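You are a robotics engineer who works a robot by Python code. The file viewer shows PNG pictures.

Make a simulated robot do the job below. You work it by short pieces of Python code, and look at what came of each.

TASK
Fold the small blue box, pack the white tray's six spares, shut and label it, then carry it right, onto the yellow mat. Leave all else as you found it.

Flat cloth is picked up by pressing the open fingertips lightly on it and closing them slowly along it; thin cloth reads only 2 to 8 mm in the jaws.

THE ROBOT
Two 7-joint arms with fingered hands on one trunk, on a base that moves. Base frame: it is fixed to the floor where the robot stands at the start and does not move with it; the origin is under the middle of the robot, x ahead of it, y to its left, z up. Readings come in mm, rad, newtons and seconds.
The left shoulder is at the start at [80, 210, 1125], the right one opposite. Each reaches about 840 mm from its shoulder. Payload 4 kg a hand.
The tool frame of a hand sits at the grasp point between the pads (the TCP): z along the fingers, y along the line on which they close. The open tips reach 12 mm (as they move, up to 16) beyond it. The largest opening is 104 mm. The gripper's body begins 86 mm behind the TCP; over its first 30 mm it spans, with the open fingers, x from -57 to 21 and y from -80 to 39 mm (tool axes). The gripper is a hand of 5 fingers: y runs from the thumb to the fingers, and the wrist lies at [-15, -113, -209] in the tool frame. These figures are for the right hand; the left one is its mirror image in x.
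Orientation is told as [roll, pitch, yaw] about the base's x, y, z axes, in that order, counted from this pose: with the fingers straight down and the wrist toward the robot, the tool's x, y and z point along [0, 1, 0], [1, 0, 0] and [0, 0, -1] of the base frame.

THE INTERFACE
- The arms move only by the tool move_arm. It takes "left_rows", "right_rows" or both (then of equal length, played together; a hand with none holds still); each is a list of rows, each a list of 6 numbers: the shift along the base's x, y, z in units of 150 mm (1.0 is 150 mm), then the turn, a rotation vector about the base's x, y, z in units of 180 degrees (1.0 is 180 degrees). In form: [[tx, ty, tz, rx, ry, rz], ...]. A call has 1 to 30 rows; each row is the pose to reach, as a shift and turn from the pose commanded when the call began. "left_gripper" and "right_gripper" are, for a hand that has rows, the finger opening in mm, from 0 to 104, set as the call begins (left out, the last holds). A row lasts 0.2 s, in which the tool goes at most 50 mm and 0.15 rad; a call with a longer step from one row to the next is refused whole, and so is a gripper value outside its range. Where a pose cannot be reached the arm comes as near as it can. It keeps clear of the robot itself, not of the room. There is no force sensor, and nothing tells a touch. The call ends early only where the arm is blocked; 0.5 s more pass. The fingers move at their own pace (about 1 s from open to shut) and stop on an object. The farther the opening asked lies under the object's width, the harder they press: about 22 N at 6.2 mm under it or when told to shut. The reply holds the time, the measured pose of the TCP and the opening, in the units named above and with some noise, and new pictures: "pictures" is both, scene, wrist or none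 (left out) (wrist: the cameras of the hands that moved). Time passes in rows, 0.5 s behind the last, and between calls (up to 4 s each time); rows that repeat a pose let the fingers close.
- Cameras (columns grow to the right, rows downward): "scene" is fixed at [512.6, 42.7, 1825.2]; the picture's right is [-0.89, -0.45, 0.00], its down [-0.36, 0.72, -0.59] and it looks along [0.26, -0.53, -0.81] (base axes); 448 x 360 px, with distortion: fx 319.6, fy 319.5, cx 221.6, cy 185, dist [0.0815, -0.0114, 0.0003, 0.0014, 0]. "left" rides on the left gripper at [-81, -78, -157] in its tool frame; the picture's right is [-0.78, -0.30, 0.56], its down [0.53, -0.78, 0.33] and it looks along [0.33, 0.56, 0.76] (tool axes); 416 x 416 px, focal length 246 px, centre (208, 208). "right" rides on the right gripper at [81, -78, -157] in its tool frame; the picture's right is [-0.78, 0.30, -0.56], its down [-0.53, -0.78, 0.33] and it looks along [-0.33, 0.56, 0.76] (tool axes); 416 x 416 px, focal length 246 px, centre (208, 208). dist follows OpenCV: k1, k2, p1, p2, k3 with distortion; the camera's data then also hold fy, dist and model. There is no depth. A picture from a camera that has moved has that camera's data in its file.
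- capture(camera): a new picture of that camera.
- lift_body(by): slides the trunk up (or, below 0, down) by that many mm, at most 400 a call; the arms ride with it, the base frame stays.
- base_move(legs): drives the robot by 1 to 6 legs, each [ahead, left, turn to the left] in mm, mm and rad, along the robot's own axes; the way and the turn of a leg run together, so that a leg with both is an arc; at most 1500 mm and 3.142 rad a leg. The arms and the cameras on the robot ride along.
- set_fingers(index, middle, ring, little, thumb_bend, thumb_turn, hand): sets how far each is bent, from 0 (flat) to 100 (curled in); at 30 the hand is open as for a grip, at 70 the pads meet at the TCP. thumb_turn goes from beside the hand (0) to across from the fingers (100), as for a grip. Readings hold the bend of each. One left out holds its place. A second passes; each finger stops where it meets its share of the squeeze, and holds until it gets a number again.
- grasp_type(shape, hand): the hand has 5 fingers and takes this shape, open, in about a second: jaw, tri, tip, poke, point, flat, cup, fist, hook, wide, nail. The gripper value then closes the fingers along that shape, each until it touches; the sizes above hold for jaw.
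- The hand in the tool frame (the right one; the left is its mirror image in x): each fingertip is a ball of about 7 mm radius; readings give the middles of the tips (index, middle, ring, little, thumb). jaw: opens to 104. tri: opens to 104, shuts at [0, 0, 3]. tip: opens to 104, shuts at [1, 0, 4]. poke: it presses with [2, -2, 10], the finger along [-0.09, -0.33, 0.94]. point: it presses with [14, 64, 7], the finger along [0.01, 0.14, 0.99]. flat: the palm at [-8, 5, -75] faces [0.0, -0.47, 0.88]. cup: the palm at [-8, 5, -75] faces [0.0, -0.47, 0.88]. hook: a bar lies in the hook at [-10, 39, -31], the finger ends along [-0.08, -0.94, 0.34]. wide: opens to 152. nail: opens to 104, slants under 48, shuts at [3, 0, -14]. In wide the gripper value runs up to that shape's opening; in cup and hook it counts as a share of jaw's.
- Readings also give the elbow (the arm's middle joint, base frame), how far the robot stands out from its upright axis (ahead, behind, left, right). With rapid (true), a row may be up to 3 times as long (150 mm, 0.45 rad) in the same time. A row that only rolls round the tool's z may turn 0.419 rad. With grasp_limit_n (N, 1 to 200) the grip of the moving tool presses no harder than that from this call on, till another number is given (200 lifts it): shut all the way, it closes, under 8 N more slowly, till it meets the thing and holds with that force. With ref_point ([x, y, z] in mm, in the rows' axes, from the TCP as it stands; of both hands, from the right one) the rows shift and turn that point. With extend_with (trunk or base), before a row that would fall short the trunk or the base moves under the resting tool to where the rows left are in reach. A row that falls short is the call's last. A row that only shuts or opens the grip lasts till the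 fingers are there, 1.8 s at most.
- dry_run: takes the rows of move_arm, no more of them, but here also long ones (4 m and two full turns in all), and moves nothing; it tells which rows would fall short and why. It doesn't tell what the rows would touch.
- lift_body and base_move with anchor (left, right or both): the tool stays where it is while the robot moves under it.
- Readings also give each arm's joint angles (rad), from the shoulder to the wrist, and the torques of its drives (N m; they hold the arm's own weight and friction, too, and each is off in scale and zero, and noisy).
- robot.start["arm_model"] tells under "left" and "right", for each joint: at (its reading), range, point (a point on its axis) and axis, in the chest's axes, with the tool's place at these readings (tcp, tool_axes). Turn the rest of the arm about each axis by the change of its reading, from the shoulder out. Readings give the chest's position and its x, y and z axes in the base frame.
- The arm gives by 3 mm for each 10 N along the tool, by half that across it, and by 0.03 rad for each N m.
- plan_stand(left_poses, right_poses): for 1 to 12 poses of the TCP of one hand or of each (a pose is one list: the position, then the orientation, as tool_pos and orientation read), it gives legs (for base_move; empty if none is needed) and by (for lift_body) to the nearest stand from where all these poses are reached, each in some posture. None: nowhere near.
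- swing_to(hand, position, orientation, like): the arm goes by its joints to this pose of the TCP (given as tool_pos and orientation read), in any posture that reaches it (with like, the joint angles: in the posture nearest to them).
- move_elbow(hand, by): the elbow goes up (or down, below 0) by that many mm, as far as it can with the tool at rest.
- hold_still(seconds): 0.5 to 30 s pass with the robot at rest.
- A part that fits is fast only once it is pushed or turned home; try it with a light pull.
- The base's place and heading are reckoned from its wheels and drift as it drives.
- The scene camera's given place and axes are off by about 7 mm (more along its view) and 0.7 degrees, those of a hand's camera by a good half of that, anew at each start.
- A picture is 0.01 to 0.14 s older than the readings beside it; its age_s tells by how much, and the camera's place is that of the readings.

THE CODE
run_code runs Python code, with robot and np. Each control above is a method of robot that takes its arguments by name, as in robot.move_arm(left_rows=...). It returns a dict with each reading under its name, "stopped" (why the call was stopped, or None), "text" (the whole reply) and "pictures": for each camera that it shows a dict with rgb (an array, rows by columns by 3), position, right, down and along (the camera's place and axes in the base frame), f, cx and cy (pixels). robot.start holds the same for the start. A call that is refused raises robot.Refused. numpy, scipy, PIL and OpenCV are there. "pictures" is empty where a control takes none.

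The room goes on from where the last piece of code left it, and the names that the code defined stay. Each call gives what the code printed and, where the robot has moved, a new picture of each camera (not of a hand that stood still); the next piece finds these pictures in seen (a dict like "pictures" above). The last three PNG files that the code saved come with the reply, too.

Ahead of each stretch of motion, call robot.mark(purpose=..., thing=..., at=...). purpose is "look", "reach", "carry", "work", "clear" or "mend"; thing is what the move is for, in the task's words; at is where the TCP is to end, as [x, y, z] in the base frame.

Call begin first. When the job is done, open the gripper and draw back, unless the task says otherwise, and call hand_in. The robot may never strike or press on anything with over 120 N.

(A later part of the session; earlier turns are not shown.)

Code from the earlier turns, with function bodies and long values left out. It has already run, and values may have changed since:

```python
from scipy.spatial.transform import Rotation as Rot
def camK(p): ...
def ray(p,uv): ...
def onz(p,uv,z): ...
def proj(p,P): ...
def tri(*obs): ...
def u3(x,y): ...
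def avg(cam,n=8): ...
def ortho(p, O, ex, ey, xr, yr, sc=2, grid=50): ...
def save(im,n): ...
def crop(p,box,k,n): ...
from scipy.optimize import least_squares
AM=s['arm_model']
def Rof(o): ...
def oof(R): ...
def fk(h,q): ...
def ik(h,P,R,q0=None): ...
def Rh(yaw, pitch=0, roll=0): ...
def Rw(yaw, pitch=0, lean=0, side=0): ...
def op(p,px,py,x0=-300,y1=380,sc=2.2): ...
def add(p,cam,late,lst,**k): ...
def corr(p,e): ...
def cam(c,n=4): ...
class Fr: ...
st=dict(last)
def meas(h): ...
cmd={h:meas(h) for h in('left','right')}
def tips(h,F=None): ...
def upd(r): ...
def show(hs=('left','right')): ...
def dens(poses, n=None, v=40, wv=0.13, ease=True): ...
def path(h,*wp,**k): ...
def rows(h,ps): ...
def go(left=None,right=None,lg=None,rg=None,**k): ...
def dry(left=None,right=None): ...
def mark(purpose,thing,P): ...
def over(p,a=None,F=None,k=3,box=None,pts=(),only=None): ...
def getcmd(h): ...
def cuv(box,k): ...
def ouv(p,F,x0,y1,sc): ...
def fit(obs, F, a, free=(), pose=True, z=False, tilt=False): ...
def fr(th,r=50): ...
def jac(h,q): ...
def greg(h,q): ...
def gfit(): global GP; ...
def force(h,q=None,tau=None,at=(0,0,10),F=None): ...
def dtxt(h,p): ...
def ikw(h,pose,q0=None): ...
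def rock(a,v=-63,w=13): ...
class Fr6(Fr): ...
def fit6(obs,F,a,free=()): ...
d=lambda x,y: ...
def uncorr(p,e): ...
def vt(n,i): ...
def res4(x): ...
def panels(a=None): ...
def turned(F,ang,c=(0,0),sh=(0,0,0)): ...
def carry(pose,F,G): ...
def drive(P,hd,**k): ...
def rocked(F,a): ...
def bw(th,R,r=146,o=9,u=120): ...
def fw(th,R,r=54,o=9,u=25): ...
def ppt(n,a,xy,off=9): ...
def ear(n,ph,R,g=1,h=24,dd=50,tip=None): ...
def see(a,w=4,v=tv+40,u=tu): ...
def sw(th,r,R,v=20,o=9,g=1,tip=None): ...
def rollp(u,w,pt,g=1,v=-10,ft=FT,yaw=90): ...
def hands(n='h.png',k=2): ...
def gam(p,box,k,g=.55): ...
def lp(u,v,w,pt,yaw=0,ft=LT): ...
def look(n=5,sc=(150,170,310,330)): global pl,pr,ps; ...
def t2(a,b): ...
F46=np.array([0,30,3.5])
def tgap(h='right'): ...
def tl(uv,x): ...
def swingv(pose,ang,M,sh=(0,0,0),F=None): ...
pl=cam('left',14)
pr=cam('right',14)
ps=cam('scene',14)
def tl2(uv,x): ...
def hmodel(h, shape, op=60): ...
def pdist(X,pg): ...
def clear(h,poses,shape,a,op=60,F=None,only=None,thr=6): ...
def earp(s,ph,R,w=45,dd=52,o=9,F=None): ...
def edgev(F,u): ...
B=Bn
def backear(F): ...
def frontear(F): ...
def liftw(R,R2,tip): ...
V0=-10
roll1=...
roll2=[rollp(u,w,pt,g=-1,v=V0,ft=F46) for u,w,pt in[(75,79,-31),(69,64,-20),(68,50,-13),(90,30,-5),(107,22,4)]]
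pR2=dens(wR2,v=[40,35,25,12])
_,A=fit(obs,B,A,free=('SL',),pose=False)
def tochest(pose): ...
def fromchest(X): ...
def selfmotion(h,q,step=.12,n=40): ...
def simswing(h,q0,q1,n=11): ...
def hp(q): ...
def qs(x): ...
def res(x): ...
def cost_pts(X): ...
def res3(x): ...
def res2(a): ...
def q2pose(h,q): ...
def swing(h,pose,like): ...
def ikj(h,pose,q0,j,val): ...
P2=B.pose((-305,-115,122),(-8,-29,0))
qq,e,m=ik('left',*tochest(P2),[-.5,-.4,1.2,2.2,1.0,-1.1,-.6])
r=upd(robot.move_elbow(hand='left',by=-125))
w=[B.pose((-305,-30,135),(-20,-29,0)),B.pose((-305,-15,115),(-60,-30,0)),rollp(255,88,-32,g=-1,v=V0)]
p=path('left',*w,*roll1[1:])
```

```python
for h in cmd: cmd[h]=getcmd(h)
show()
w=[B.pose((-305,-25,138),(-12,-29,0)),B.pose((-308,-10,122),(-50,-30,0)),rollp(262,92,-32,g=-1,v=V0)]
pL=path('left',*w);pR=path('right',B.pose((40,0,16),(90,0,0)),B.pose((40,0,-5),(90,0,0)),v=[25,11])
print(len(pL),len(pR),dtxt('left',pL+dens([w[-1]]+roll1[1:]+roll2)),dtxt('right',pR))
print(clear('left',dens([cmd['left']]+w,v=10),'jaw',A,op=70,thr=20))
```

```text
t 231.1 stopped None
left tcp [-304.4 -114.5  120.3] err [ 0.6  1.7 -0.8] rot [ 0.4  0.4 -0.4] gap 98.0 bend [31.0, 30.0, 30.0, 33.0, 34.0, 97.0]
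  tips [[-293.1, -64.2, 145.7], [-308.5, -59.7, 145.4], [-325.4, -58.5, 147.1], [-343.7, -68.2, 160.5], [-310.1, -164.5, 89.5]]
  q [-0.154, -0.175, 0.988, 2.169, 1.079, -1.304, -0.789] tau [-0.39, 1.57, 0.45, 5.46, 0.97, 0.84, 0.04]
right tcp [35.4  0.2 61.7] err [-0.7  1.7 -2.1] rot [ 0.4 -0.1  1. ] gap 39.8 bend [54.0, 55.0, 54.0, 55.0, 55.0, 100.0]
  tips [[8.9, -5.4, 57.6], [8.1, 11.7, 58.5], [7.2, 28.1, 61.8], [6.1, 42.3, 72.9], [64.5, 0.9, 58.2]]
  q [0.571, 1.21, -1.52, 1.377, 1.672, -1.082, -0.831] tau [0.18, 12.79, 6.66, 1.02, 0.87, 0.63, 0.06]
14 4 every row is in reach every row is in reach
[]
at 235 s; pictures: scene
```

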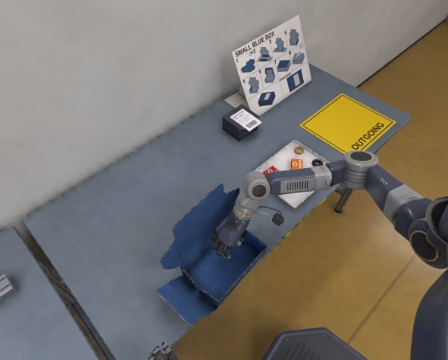

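```python
print([(B.loc(q[0]).round(1).tolist()) for q in pR2])
cmd['right']=min(pR2,key=lambda q:np.linalg.norm(q[0]-meas('right')[0]))
_go=go
def go(left=None,right=None,**k):
    r=_go(left=left,right=right,**k)
    ex=[l for l in r['text'].split('\n') if 'short' in l or 'limit' in l or 'blocked' in l]
    if ex:
        print('NOTE',ex)
        if any('short' in l for l in ex):
            for h,p in(('left',left),('right',right)):
                if p: cmd[h]=getcmd(h)
            raise RuntimeError('fell short')
    return r
pR=path('right',B.pose((40,0,16),(90,0,0)),B.pose((40,0,-5),(90,0,0)),v=[25,11])
pR=[cmd['right']]*(len(pL)-len(pR)-2)+pR
mark('reach','left inner wall of the box',pL[-1][0])
r=go(left=pL,right=pR,lg=58);show();print(force('right'),force('left'));print(r['text'][-300:])
look(4)
save(np.hstack([over(pl,A,k=2),over(pr,A,k=2)]),'h.png')
save(over(ps,A,k=5,box=(120,170,310,360)),'s.png')
```

```text
[[-47.9, -7.6, 96.9], [-16.4, -4.7, 101.8], [16.1, -1.7, 86.7], [35.8, -0.0, 63.0], [38.8, 0.0, 39.1], [40.0, 0.0, 17.2], [40.0, -0.0, 3.7], [40.0, -0.0, -5.0]]
t 238.8 stopped None
left tcp [-293.8  -10.1   76.4] err [ 0.9 -0.1  0.1] rot [ 0.1 -0.5 -0.3] gap 58.2 bend [48.0, 48.0, 48.0, 48.0, 48.0, 100.0]
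  tips [[-261.1, -16.9, 91.8], [-261.5, 0.9, 91.4], [-262.4, 16.3, 94.6], [-268.1, 31.2, 107.0], [-324.0, -10.2, 55.3]]
  q [0.705, 1.002, -0.504, 0.541, 1.534, -2.012, -1.866] tau [-0.16, 13.31, 1.63, 4.56, 1.21, -0.45, 0.06]
right tcp [37.  -0.5 12.8] err [-3.  -0.5 17.8] rot [ 0.1  0.4 -0.3] gap 42.3 bend [56.0, 57.0, 55.0, 55.0, 52.0, 100.0]
  tips [[11.2, -6.3, 9.4], [12.2, 10.6, 10.4], [8.8, 27.5, 13.0], [7.9, 41.7, 24.2], [66.2, -0.3, 9.8]]
  q [0.562, 1.121, -1.564, 1.29, 1.646, -1.019, -0.925] tau [-0.73, 1.47, -11.2, -2.93, -3.49, -1.02, -0.38]
[ -3.7   2.8 -46.3] [-0.   0.3 -0.1]
bout the tool's z of: [3.665, -2.094]
trunk travel left (down, up): [-575.0, 265.0]
robot x, y, heading: [197.7, -219.8, -0.216]
stands out: [577.0, 270.0, 551.0, 443.0]
chest position: [196.9, -221.3, 1199.5]
chest axes: [[0.9767, -0.2147, 0.0008], [0.2147, 0.9767, -0.0007], [-0.0007, 0.0008, 1.0]]
at 239 s; pictures: scene, right, left, h.png, s.png
```

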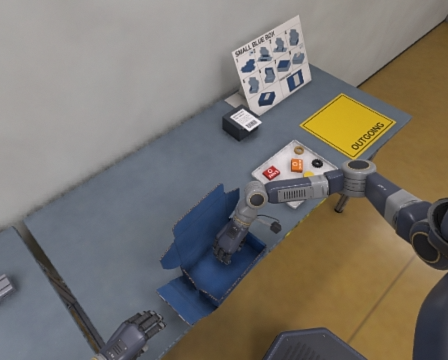

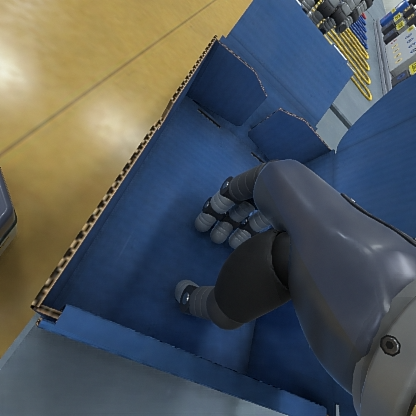

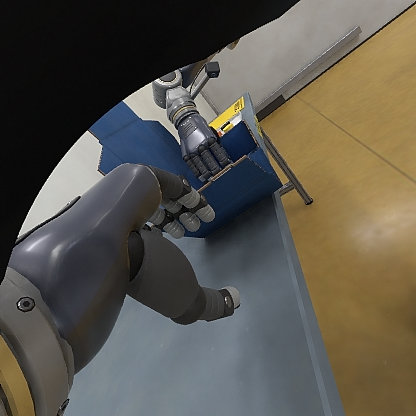

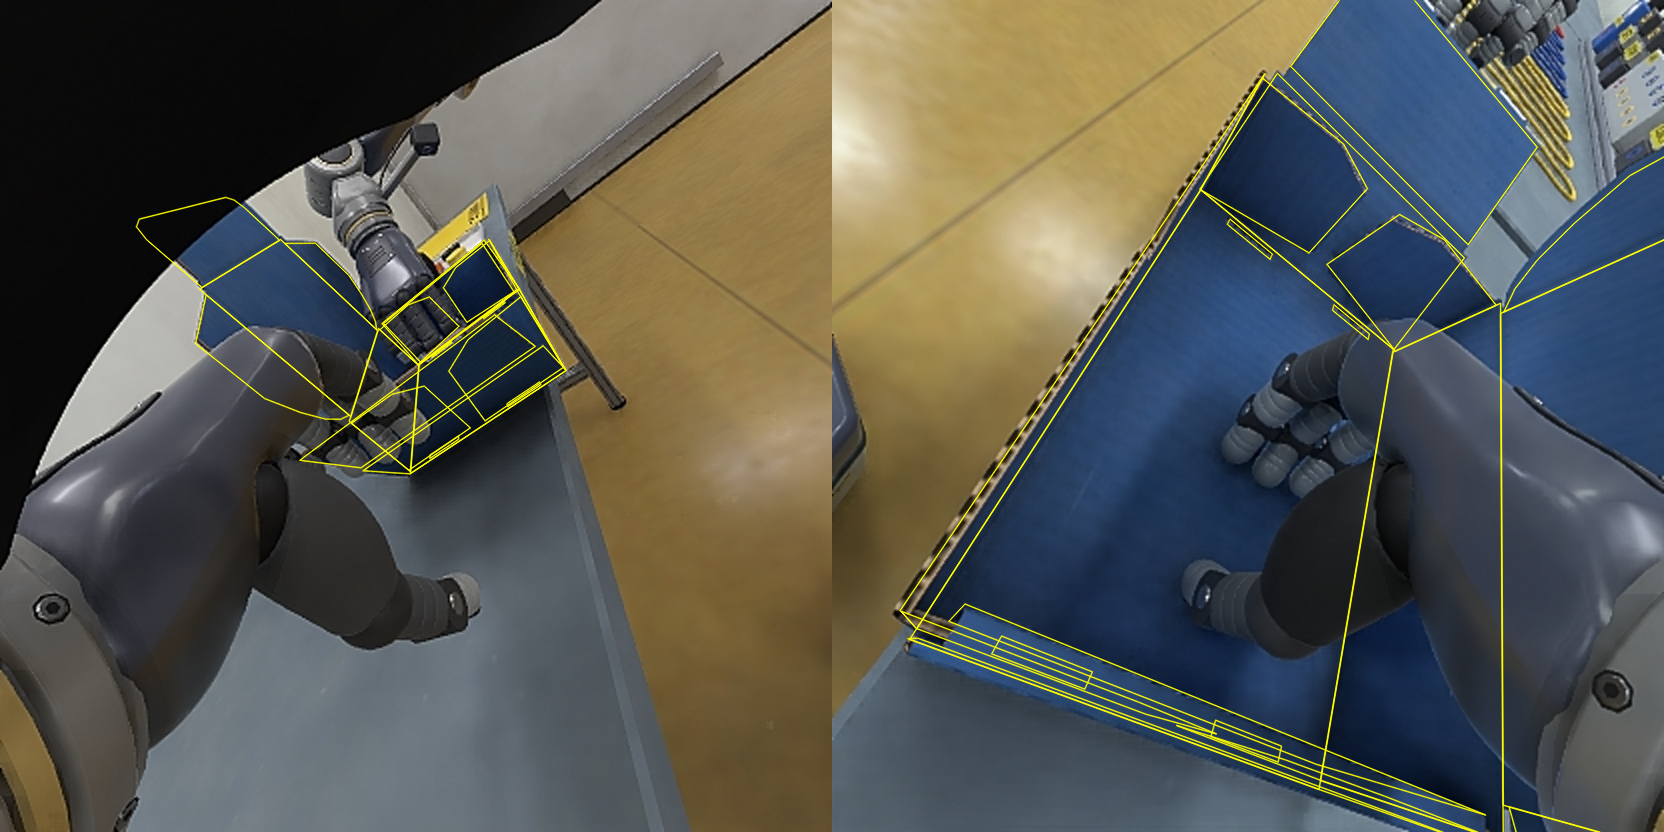

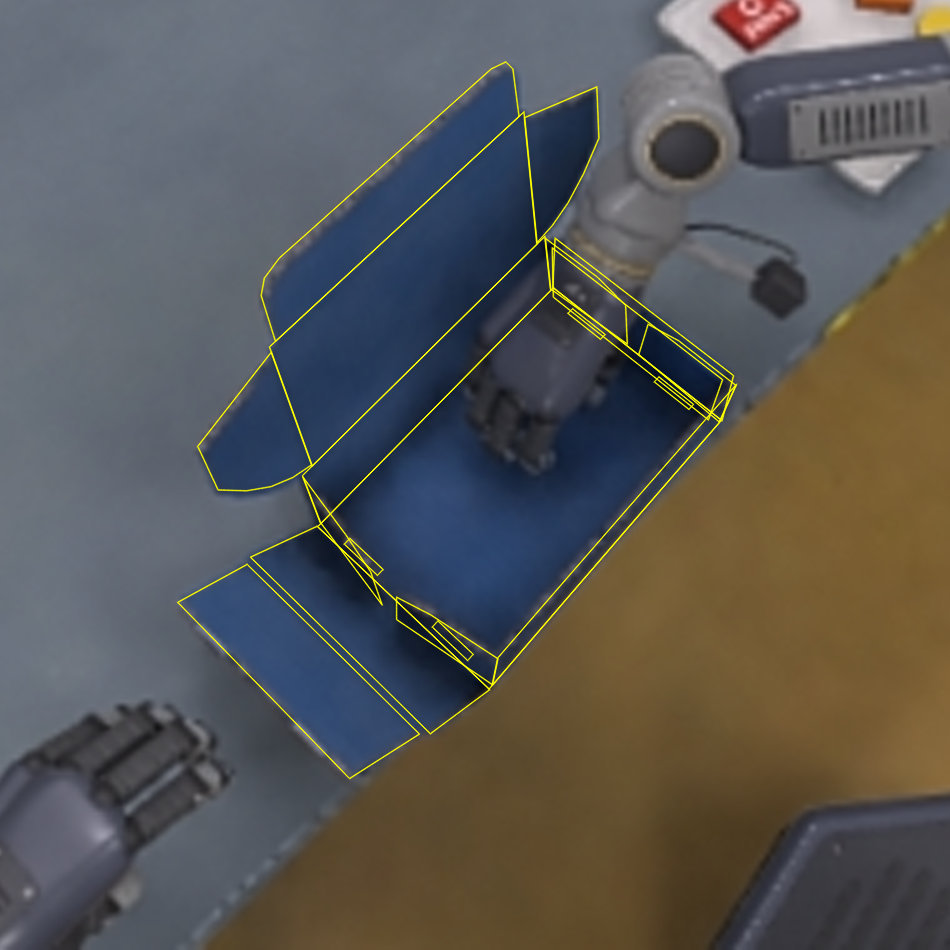

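```python
pL=path('left',*roll1[1:],v=[25,22,22,16,14,14])
pR=[B.pose((39,0,1),(90,0,0))]
print(len(pL),dtxt('left',pL))
mark('work','left inner wall of the box',pL[-1][0])
r=go(left=pL,right=pR);show();print(force('right'),force('left'))
look(4);A.update(SL=92,KL=92,FL=92,IL=95)
save(np.hstack([over(pl,A,k=2),over(pr,A,k=2)]),'h.png')
save(over(ps,A,k=5,box=(120,170,310,360)),'s.png')
```

```text
12 every row is in reach
t 241.7 stopped None
left tcp [-109.   -10.4   66.7] err [-1.6 -0.4  1. ] rot [ 0.1 -0.4 -0.4] gap 59.9 bend [47.0, 45.0, 48.0, 48.0, 48.0, 100.0]
  tips [[-75.7, -16.5, 82.9], [-73.8, -0.0, 84.7], [-77.9, 16.0, 85.4], [-83.7, 31.0, 97.7], [-138.8, -10.4, 45.0]]
  q [0.501, 0.658, -0.487, 1.084, 1.52, -1.733, -1.522] tau [0.59, 10.0, 1.69, 4.37, 0.87, 0.12, -0.07]
right tcp [39.2 -0.8 13.3] err [ 0.2 -0.8 12.3] rot [ 0.1  0.4 -0.3] gap 40.9 bend [55.0, 56.0, 55.0, 55.0, 54.0, 100.0]
  tips [[11.3, -6.4, 9.7], [14.0, 10.9, 10.0], [11.0, 27.2, 13.5], [10.0, 41.3, 24.7], [68.6, -1.8, 10.5]]
  q [0.562, 1.121, -1.564, 1.293, 1.641, -1.021, -0.922] tau [-0.43, 5.41, -5.31, -1.86, -2.09, -0.62, -0.28]
[ -1.2   2.1 -29.2] [-1.7  0.8 -1.8]
at 242 s; pictures: scene, left, h.png, s.png
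```

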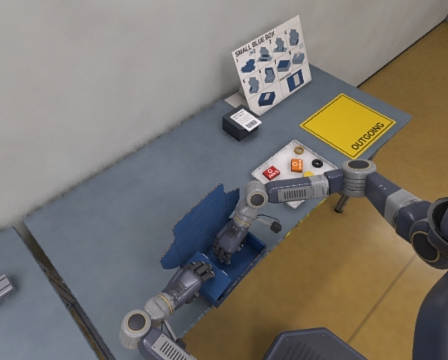

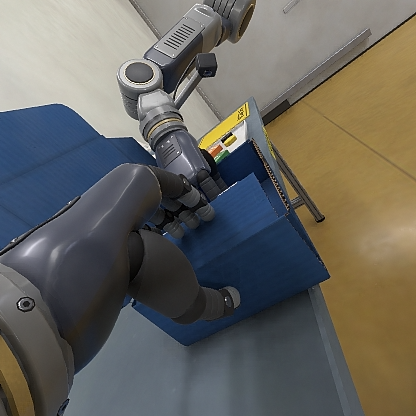

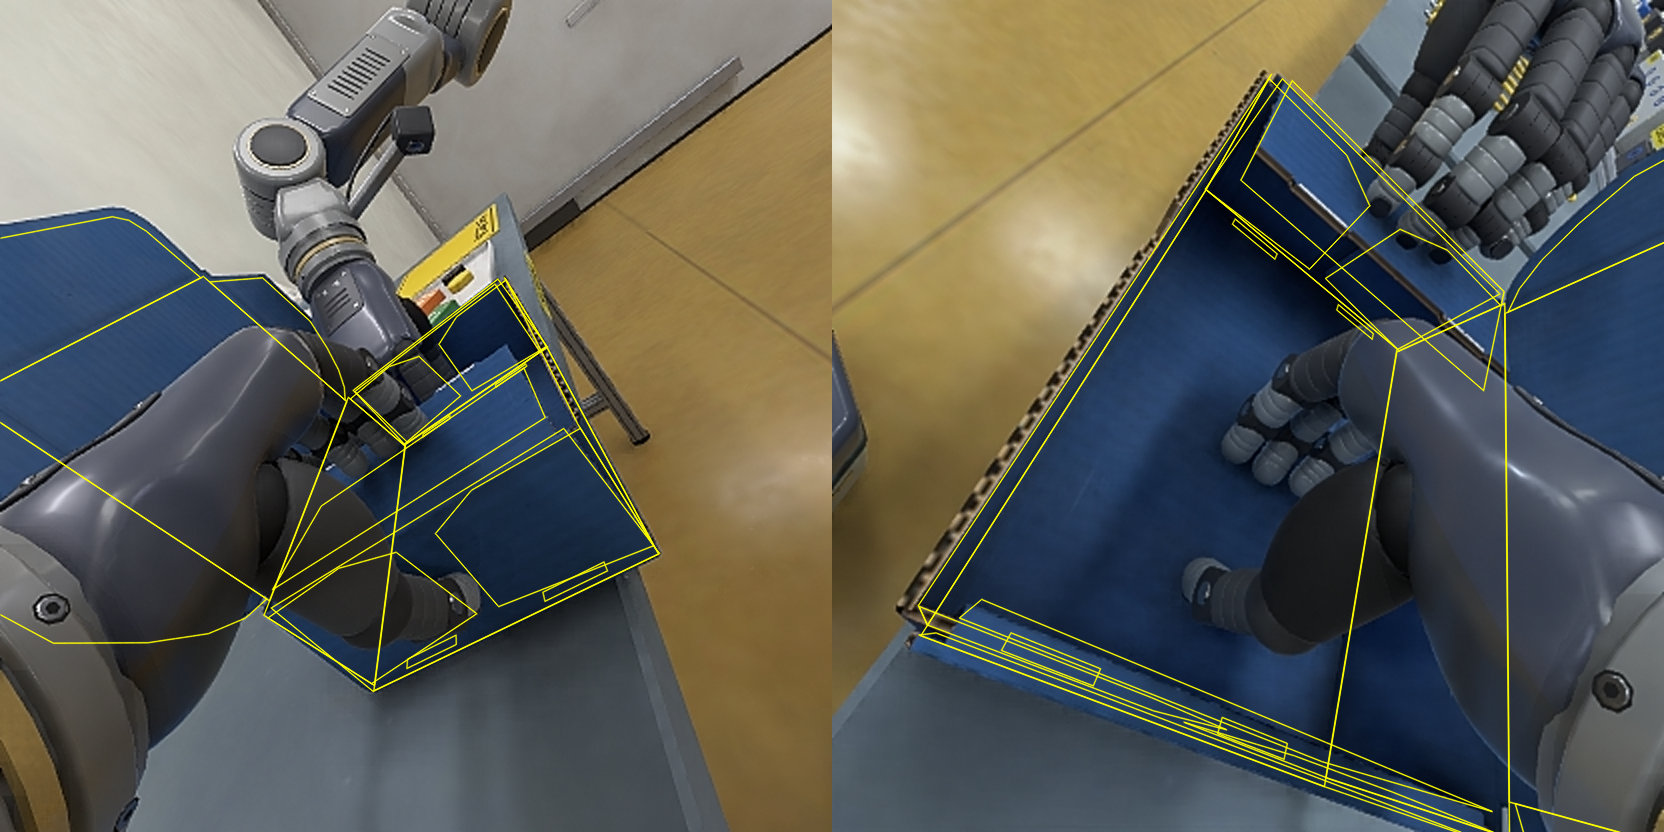

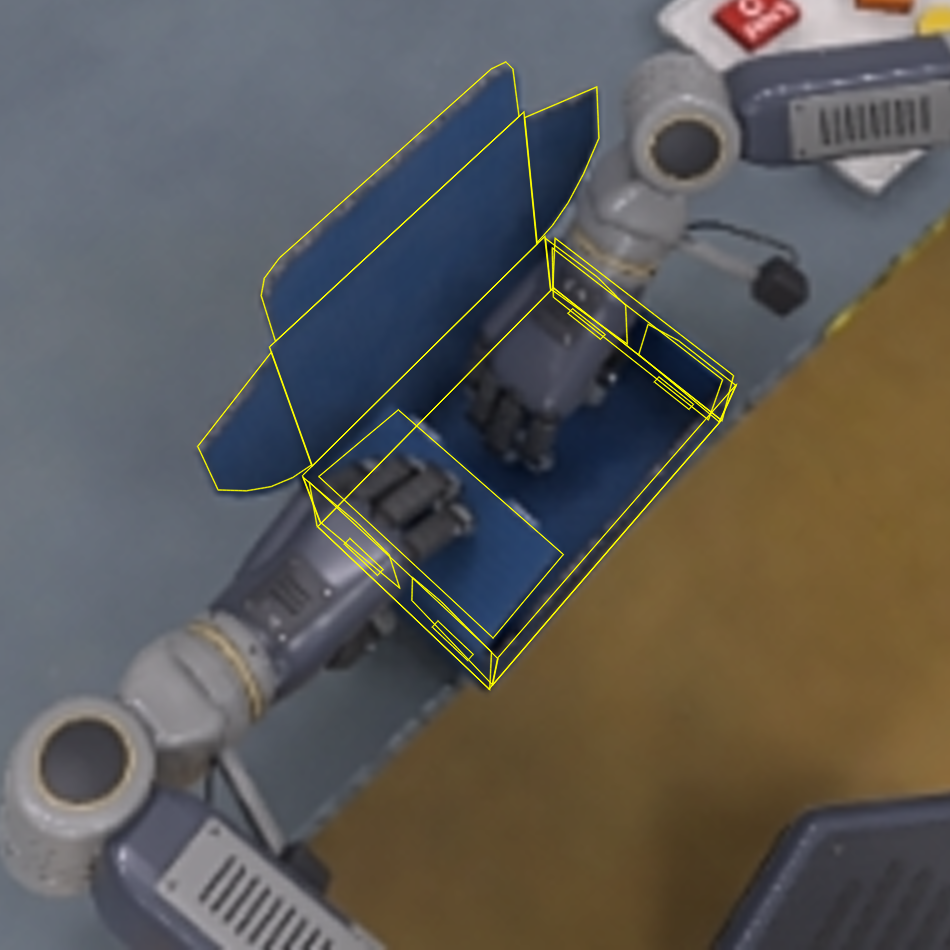

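```python
look(8,sc=None)
save(np.hstack([gam(pr,(170,20,350,200),5,.4),gam(pl,(200,140,380,320),5,.5)]),'a.png')
```

```text
at 242 s; pictures: h.png, a.png
```

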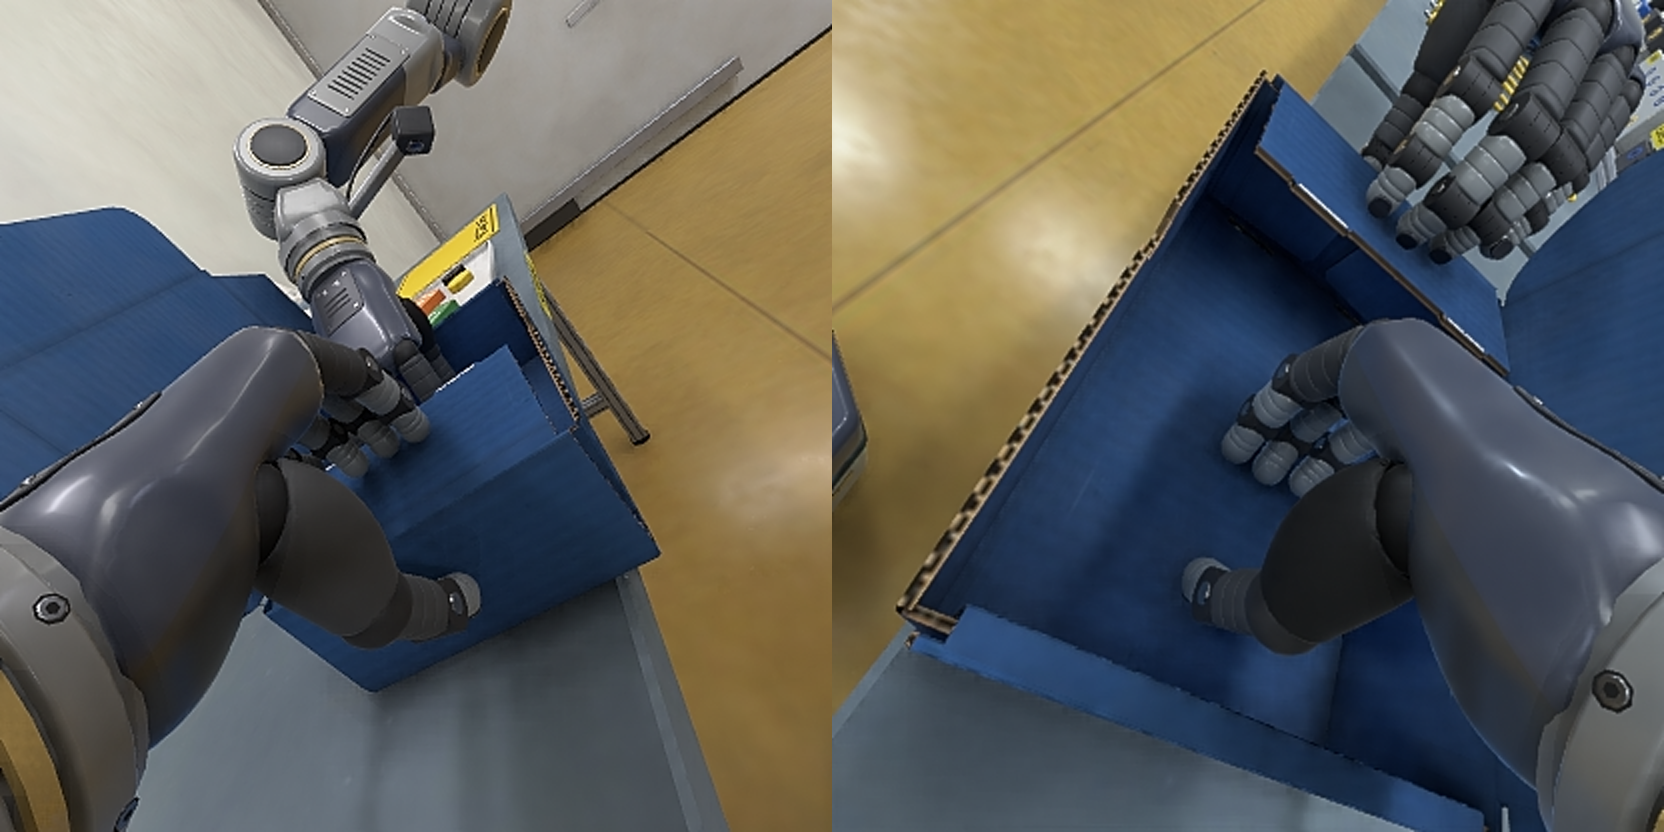

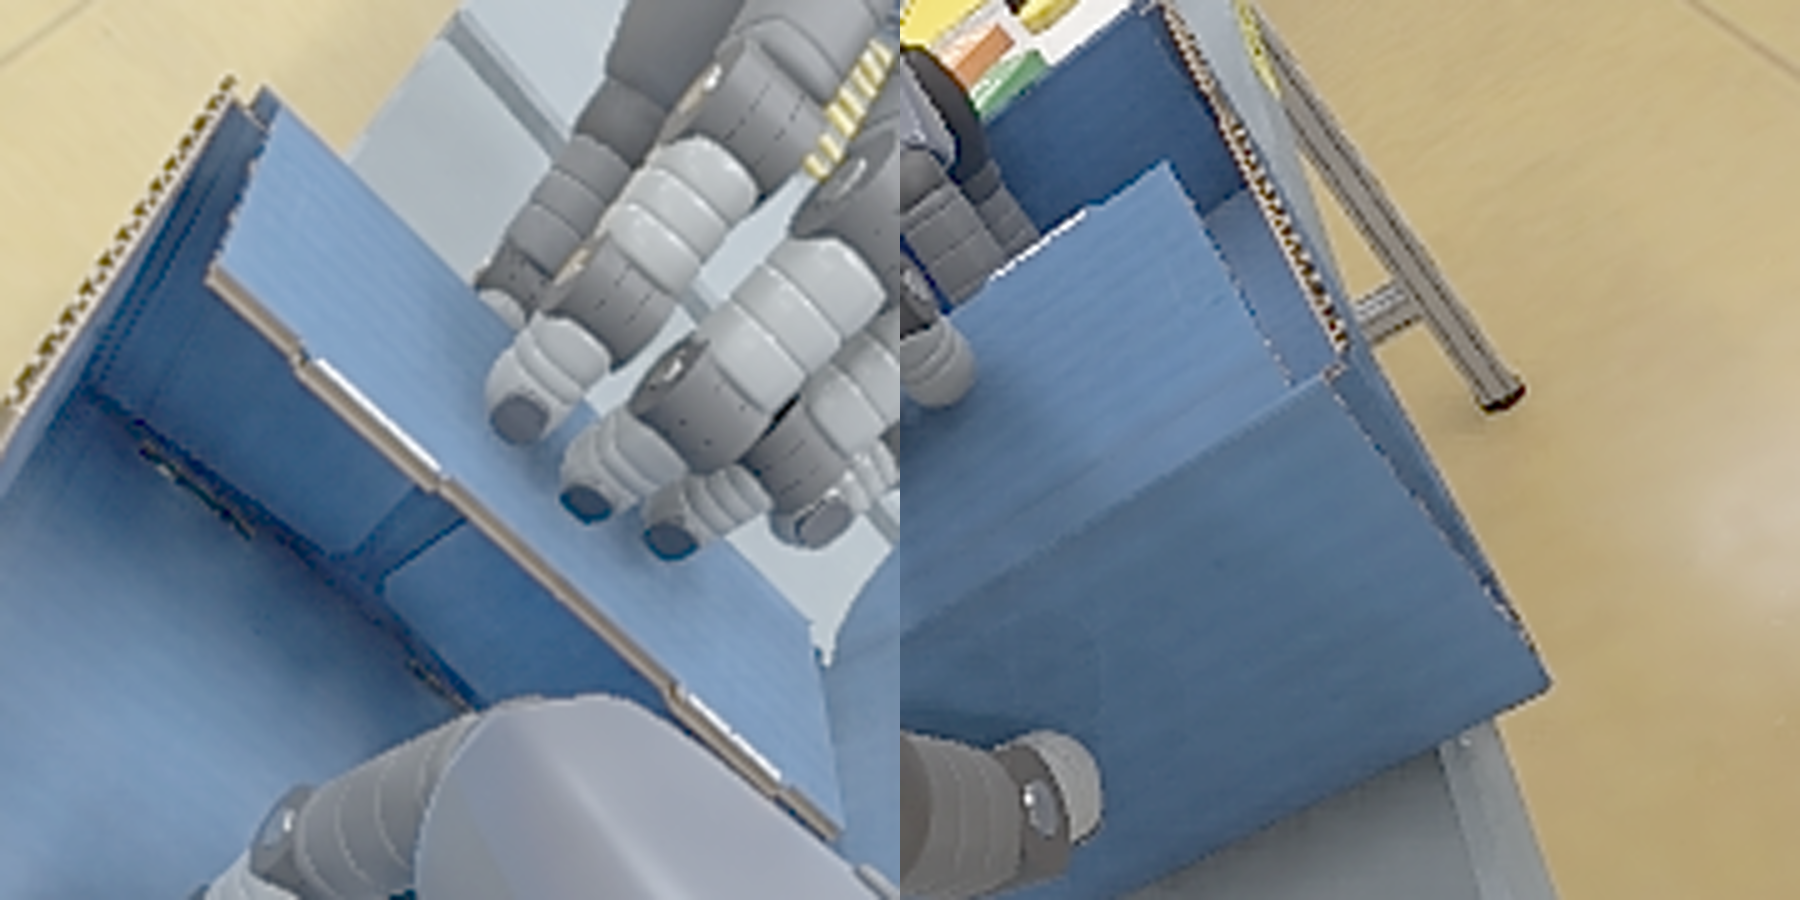

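```python
pL=path('left',*roll2[:3],v=[5,8,8])
print(len(pL),dtxt('left',pL))
mark('work','left inner wall of the box',pL[-1][0])
r=go(left=pL,lg=46);show(['left']);f=force('left');print(force('right'),f)
if np.linalg.norm(f)<9:
    w=[rollp(u,w_,pt,g=-1,v=V0,ft=F46) for u,w_,pt in[(79,33,-6),(93,24,0),(103,22,4)]]
    pL=path('left',*w,v=[10,8,5]);print(len(pL),dtxt('left',pL))
    r=go(left=pL);show(['left']);print(force('right'),force('left'))
look(6);A.update(SL=90,KL=90,FL=90,IL=178)
save(np.hstack([over(pl,A,k=2),over(pr,A,k=2)]),'h.png')
save(np.hstack([gam(pr,(170,20,350,200),5,.4),gam(pl,(200,140,380,320),5,.5)]),'a.png')
```

```text
4 every row is in reach
t 243.0 stopped None
left tcp [-100.6   -9.2   50.9] err [-2.6  0.8  4.2] rot [ 0.3 -0.7 -0.2] gap 42.1 bend [55.0, 53.0, 56.0, 57.0, 54.0, 100.0]
  tips [[-73.1, -15.6, 52.6], [-71.5, 1.7, 53.5], [-74.8, 17.8, 55.7], [-76.8, 33.1, 70.3], [-126.7, -8.3, 41.3]]
  q [0.482, 0.698, -0.644, 1.251, 1.274, -1.663, -1.335] tau [-0.48, 8.19, 0.73, 3.99, 0.57, 0.49, -0.13]
[ -1.8   1.6 -29.7] [ 1.4  1.6 -5. ]
6 every row is in reach
t 244.7 stopped None
left tcp [-126.    -7.9   32.3] err [6.7 2.1 4.7] rot [-0.3 -0.6 -0.8] gap 50.2 bend [49.0, 49.0, 51.0, 52.0, 52.0, 100.0]
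  tips [[-92.3, -13.9, 25.8], [-91.7, 3.1, 26.3], [-91.9, 19.4, 29.6], [-91.2, 33.5, 44.1], [-157.4, -6.6, 31.0]]
  q [0.478, 0.744, -0.747, 1.293, 1.068, -1.691, -1.264] tau [4.11, 10.91, 2.39, 1.69, -2.13, -1.02, -0.16]
[ -0.1   2.  -30.1] [-12.   -0.4  -4.4]
at 245 s; pictures: scene, left, s.png, h.png, a.png
```

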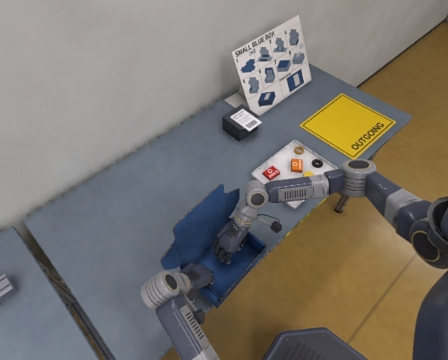

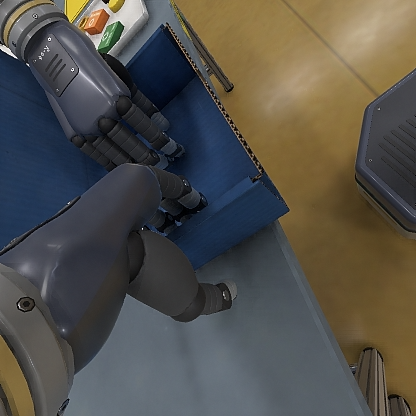

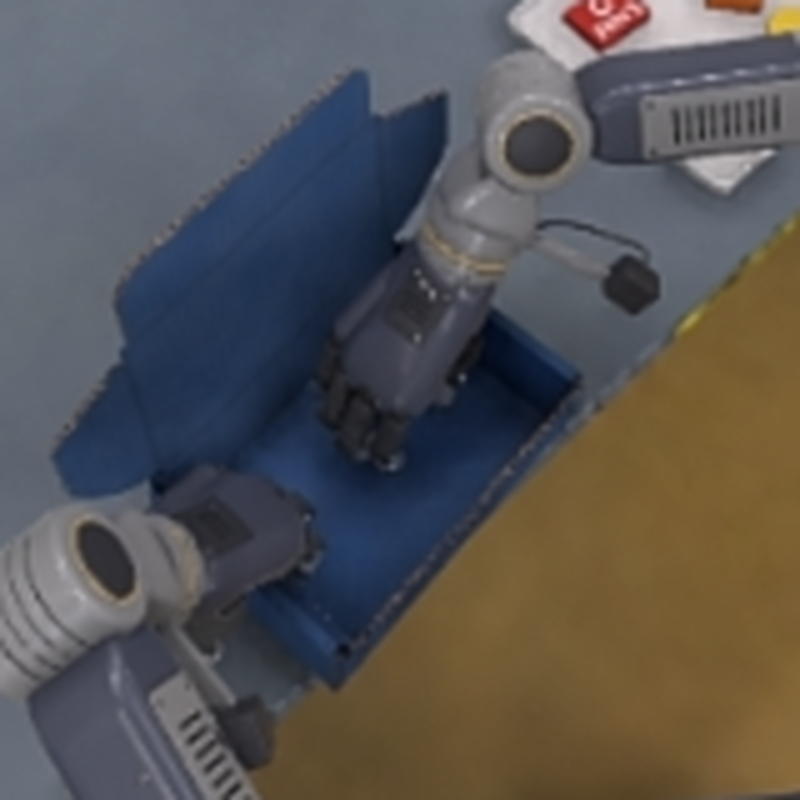

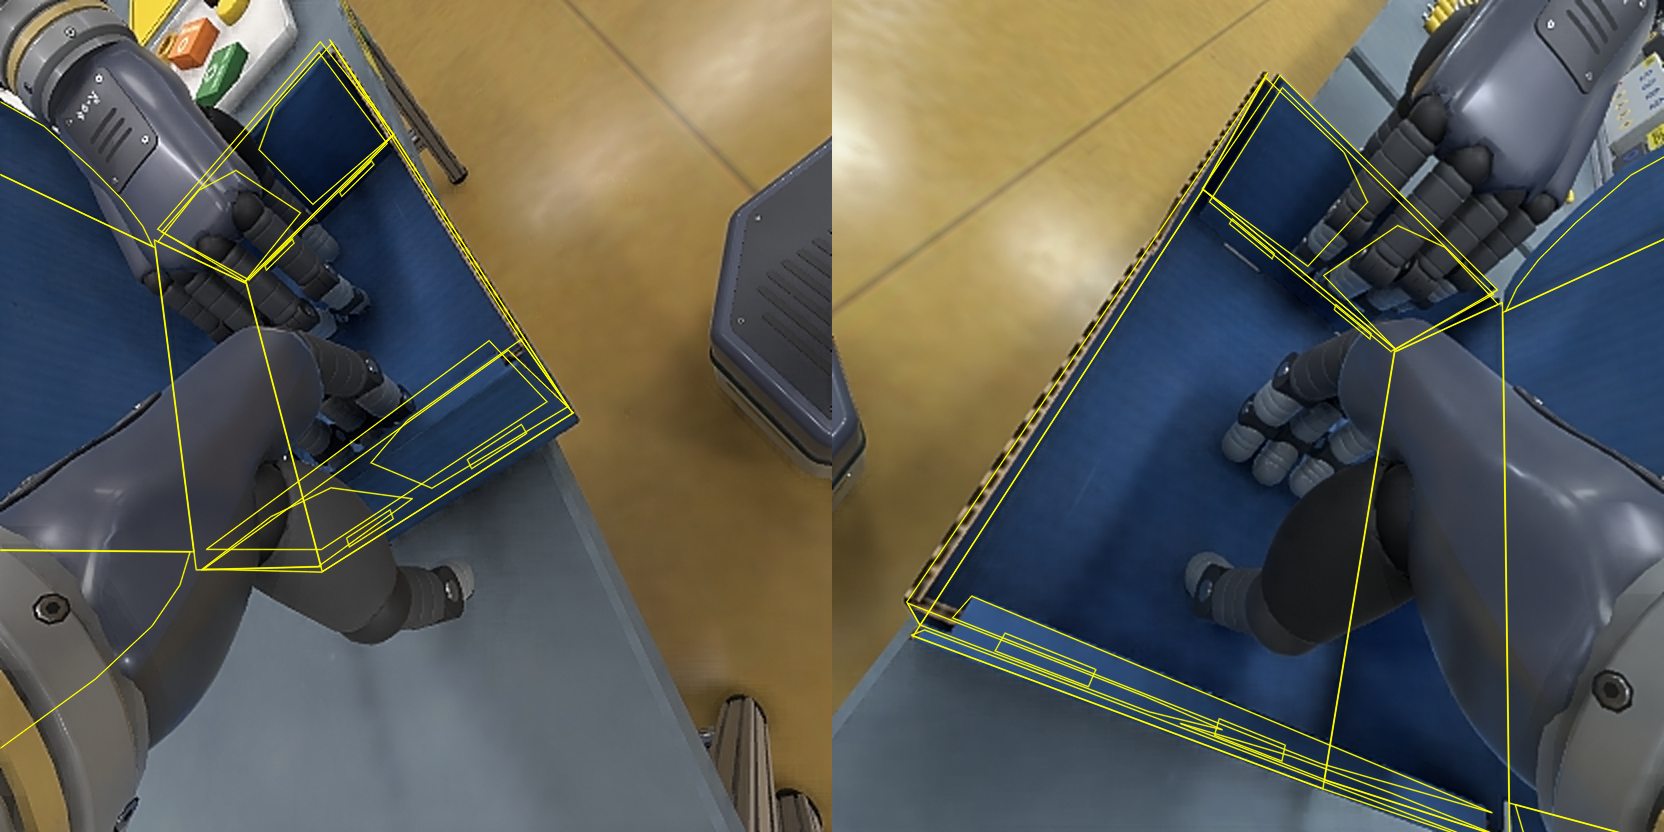

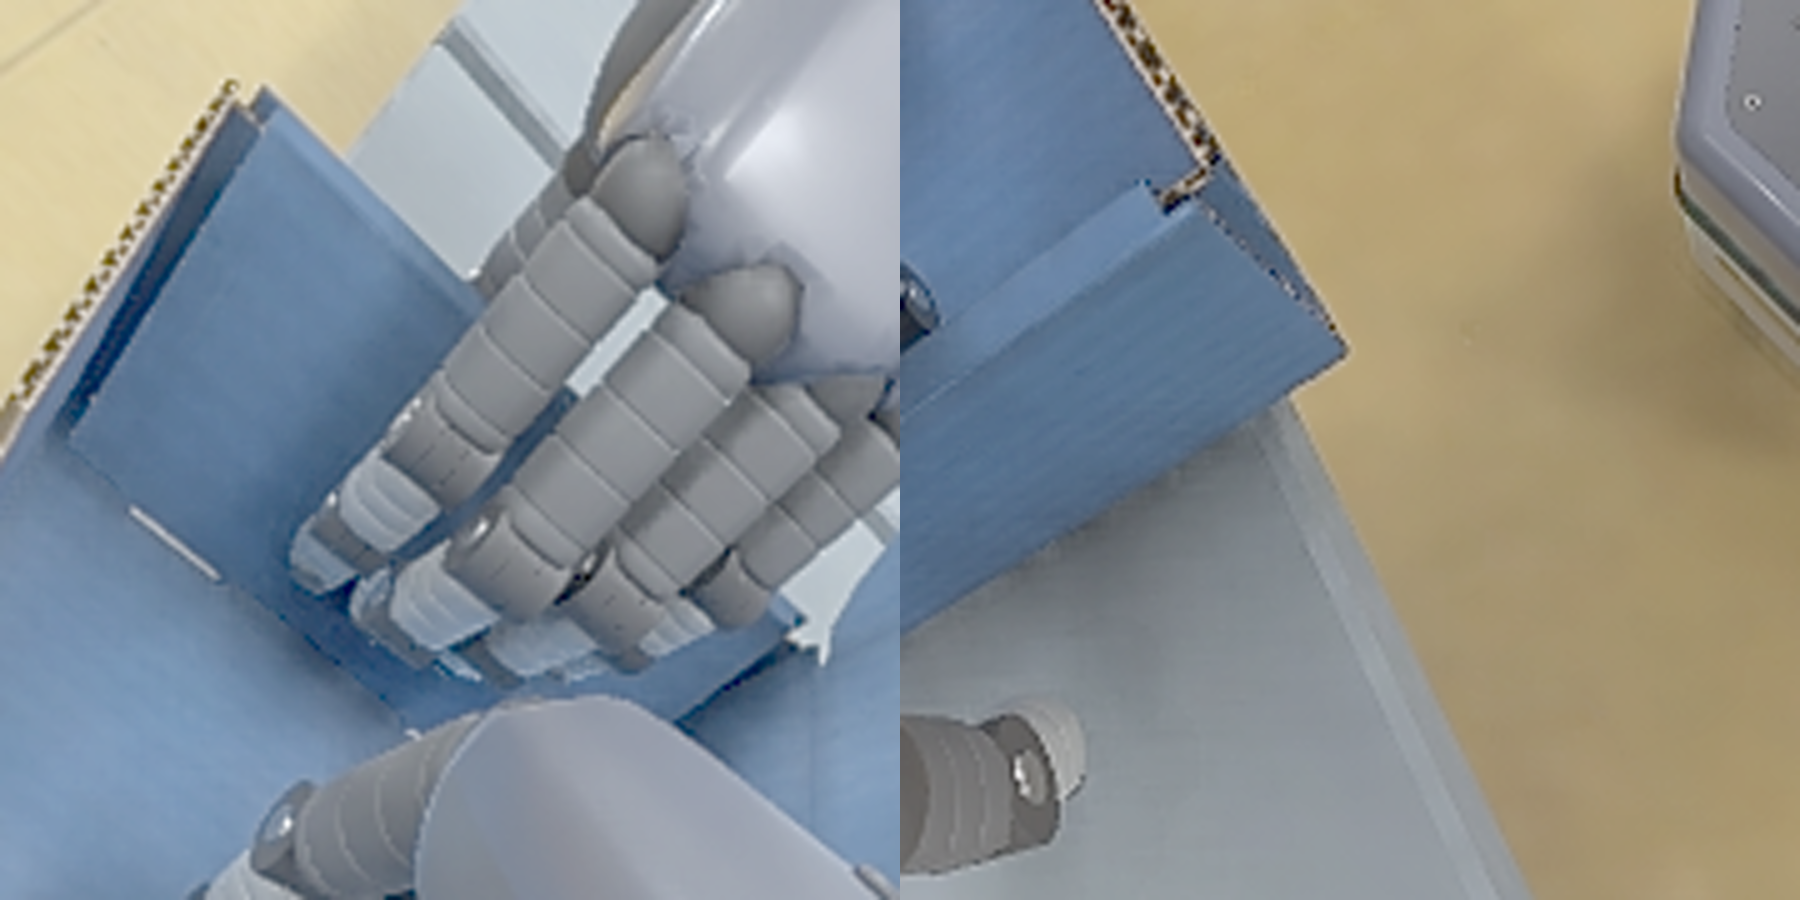

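```python
kr=cuv((170,20,350,200),5)
for uv in[(132,511),(218,578),(412,732),(68,437)]: print(B.loc(onz(pr,kr(*uv),B.O[2]+2)).round(1))
print(B.loc(onz(pr,kr(262,88),B.O[2]+69)).round(1),B.loc(onz(pr,kr(275,118),B.O[2]+69)).round(1),B.loc(onz(pr,kr(236,85),B.O[2]+67)).round(1))
```

```text
[-88.7 -50.7   2. ]
[-89.1 -28.2   2. ]
[-89.5  28.3   2. ]
[-94.3 -69.1   2. ]
[-112.7  -75.8   69. ] [-108.2  -71.4   69. ] [-111.4  -79.4   67. ]
at 245 s; pictures: none, as the robot has not moved
```

```python
pL=path('left',rollp(111,23,5,g=-1,v=V0,ft=F46),n=3)
mark('work','left inner wall of the box',pL[-1][0])
r=go(left=pL);show(['left']);print(force('right'),force('left'))
look(6,sc=None)
save(np.hstack([gam(pr,(170,20,350,200),5,.4),gam(pl,(200,140,380,320),5,.5)]),'a.png')
```

```text
t 245.8 stopped None
left tcp [-130.3   -8.4   32. ] err [10.3  1.6  2.9] rot [-0.3 -0.3 -0.8] gap 48.9 bend [50.0, 51.0, 52.0, 52.0, 52.0, 100.0]
  tips [[-98.1, -14.6, 24.7], [-98.6, 2.9, 25.8], [-98.7, 18.9, 30.2], [-95.3, 33.0, 43.1], [-161.8, -7.1, 31.3]]
  q [0.485, 0.749, -0.75, 1.293, 1.061, -1.703, -1.262] tau [7.71, 11.65, 3.05, 1.28, -3.41, -2.03, -0.17]
[  0.5   1.7 -30. ] [-19.6  -2.4  -2.7]
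at 247 s; pictures: scene, left, h.png, a.png
```

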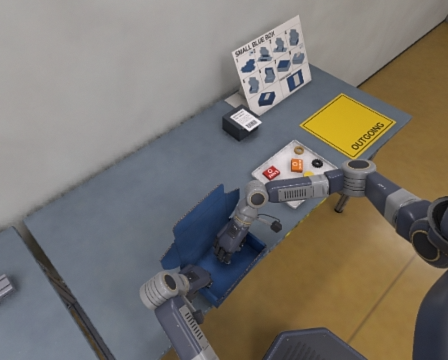

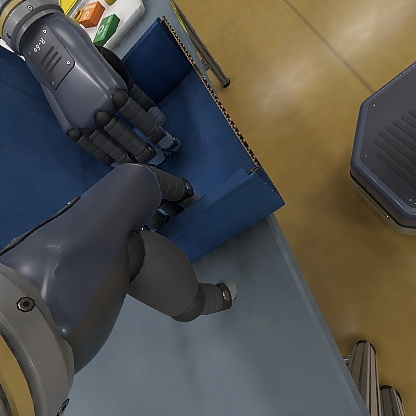

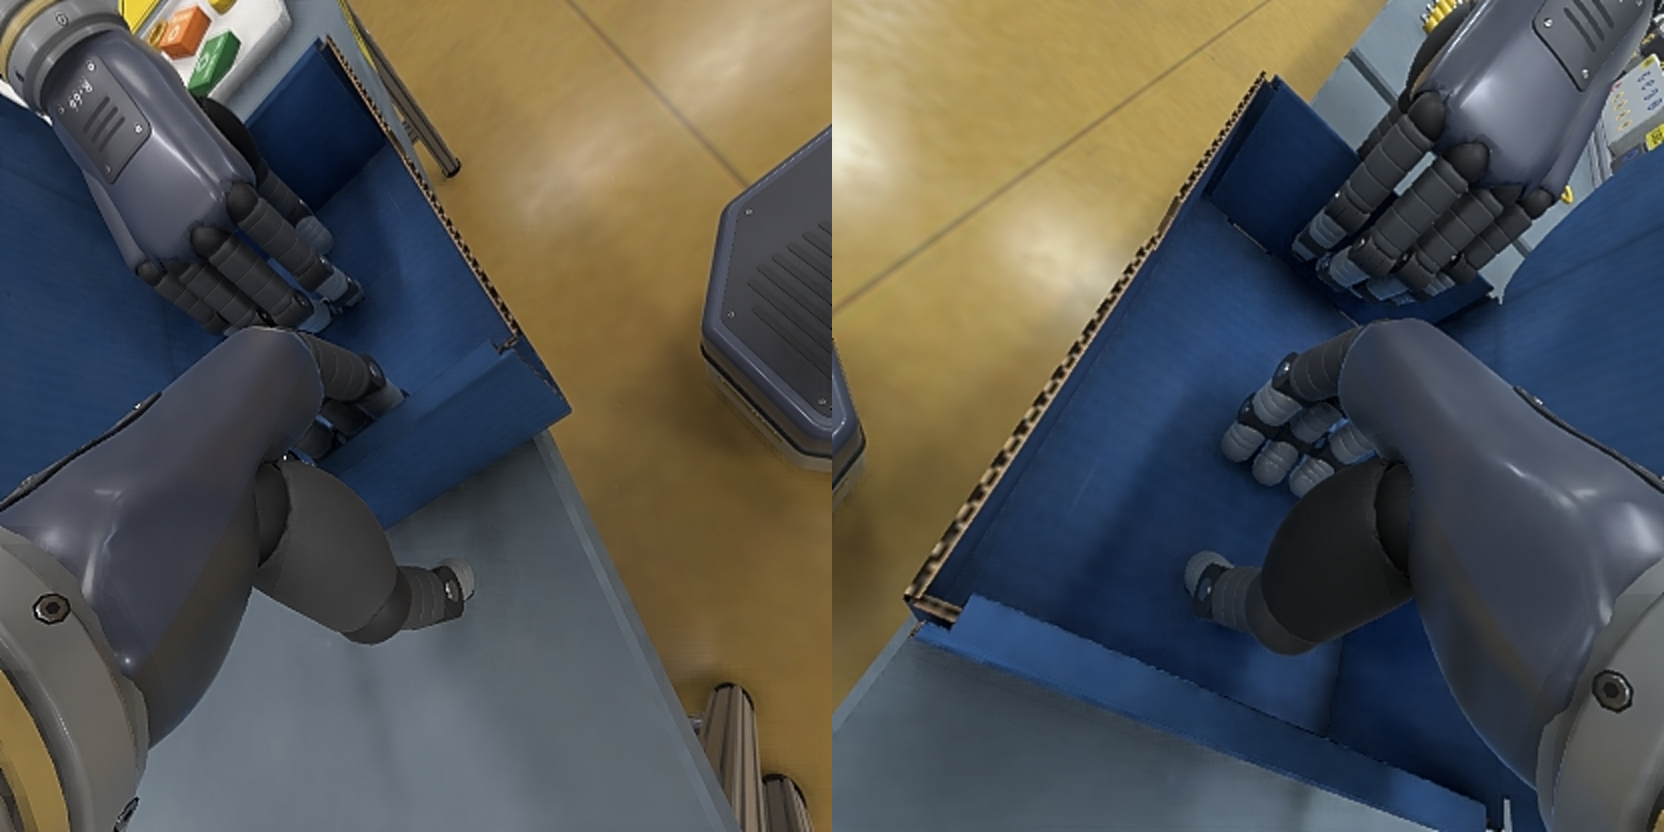

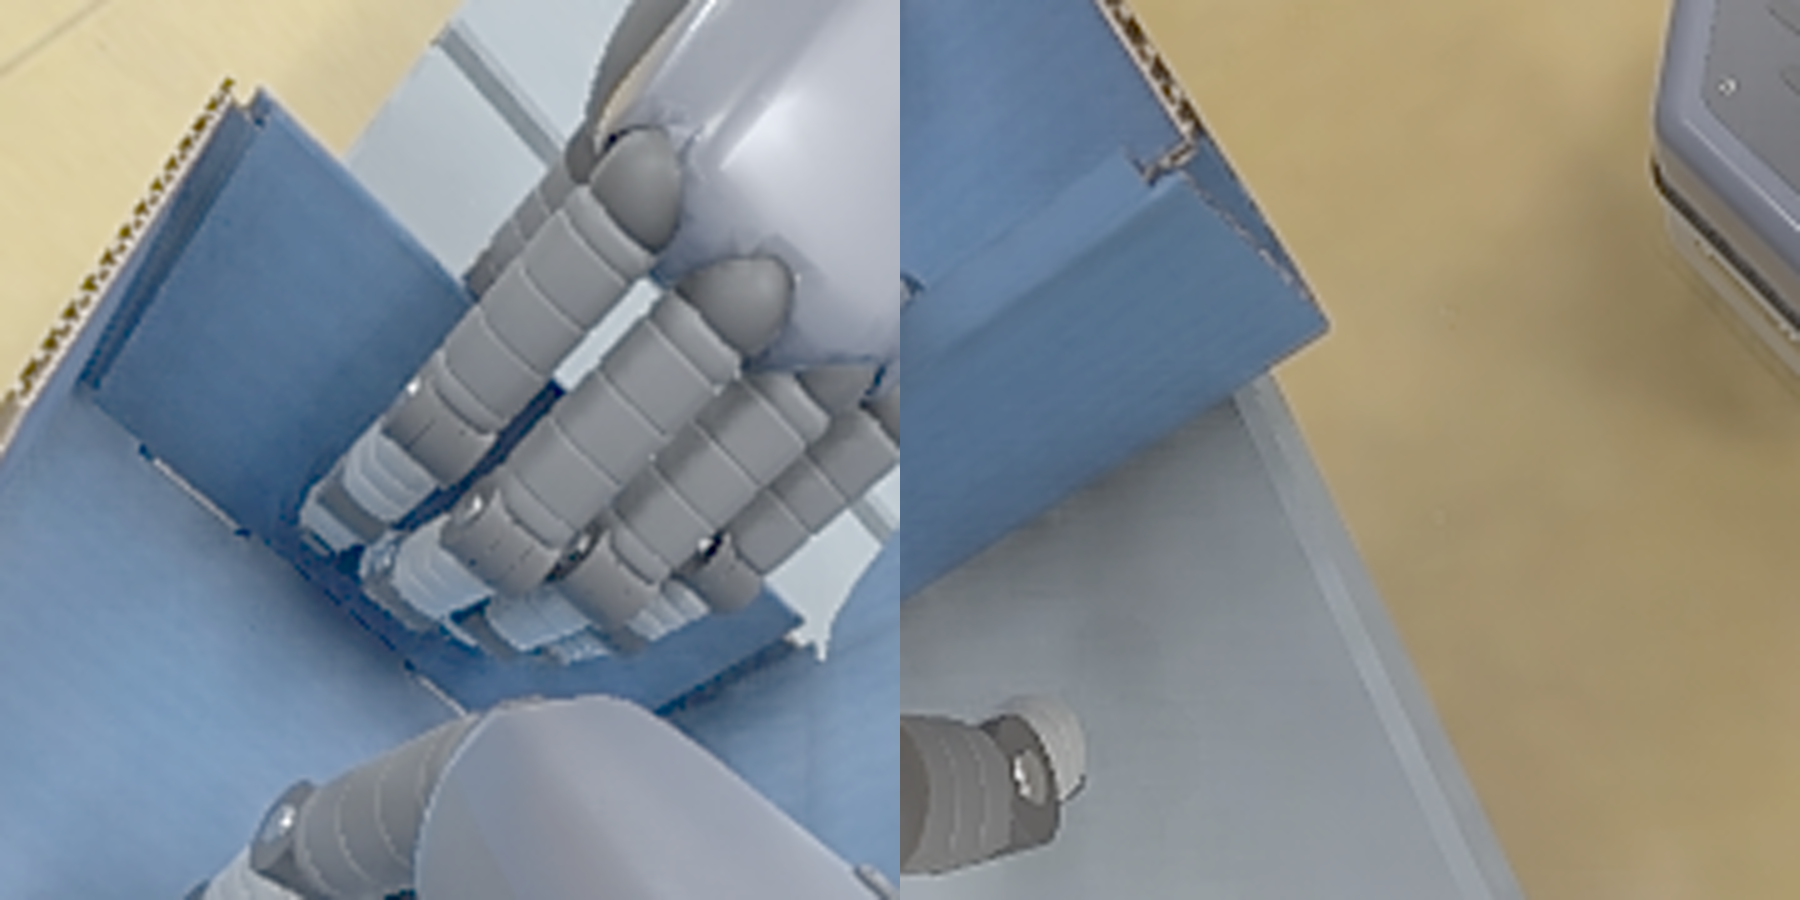

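```python
pL=path('left',rollp(106,24,5,g=-1,v=V0,ft=F46),n=8)
mark('work','left inner wall of the box',pL[-1][0])
r=go(left=pL,lg=0);show(['left']);print(force('right'),force('left'),tgap('left'))
look(6,sc=None)
save(np.hstack([gam(pr,(170,20,350,200),5,.4),gam(pl,(200,140,380,320),5,.5)]),'a.png')
```

```text
t 250.5 stopped None
left tcp [-131.3   -9.8   29.3] err [ 4.3  0.2 -0.8] rot [ 0.2 -0.2 -0.5] gap 26.1 bend [56.0, 55.0, 56.0, 58.0, 83.0, 100.0]
  tips [[-105.6, -15.5, 22.4], [-105.8, 1.1, 23.4], [-105.4, 18.1, 26.2], [-105.0, 32.6, 39.6], [-125.5, -11.3, 33.0]]
  q [0.478, 0.749, -0.752, 1.295, 1.051, -1.703, -1.25] tau [3.06, 10.36, 2.43, 3.49, -0.87, -0.56, -0.06]
[ -1.5   1.8 -30.5] [-7.6 -0.4 -0.7] 6.533333333333331
at 250 s; pictures: scene, left, h.png, a.png
```

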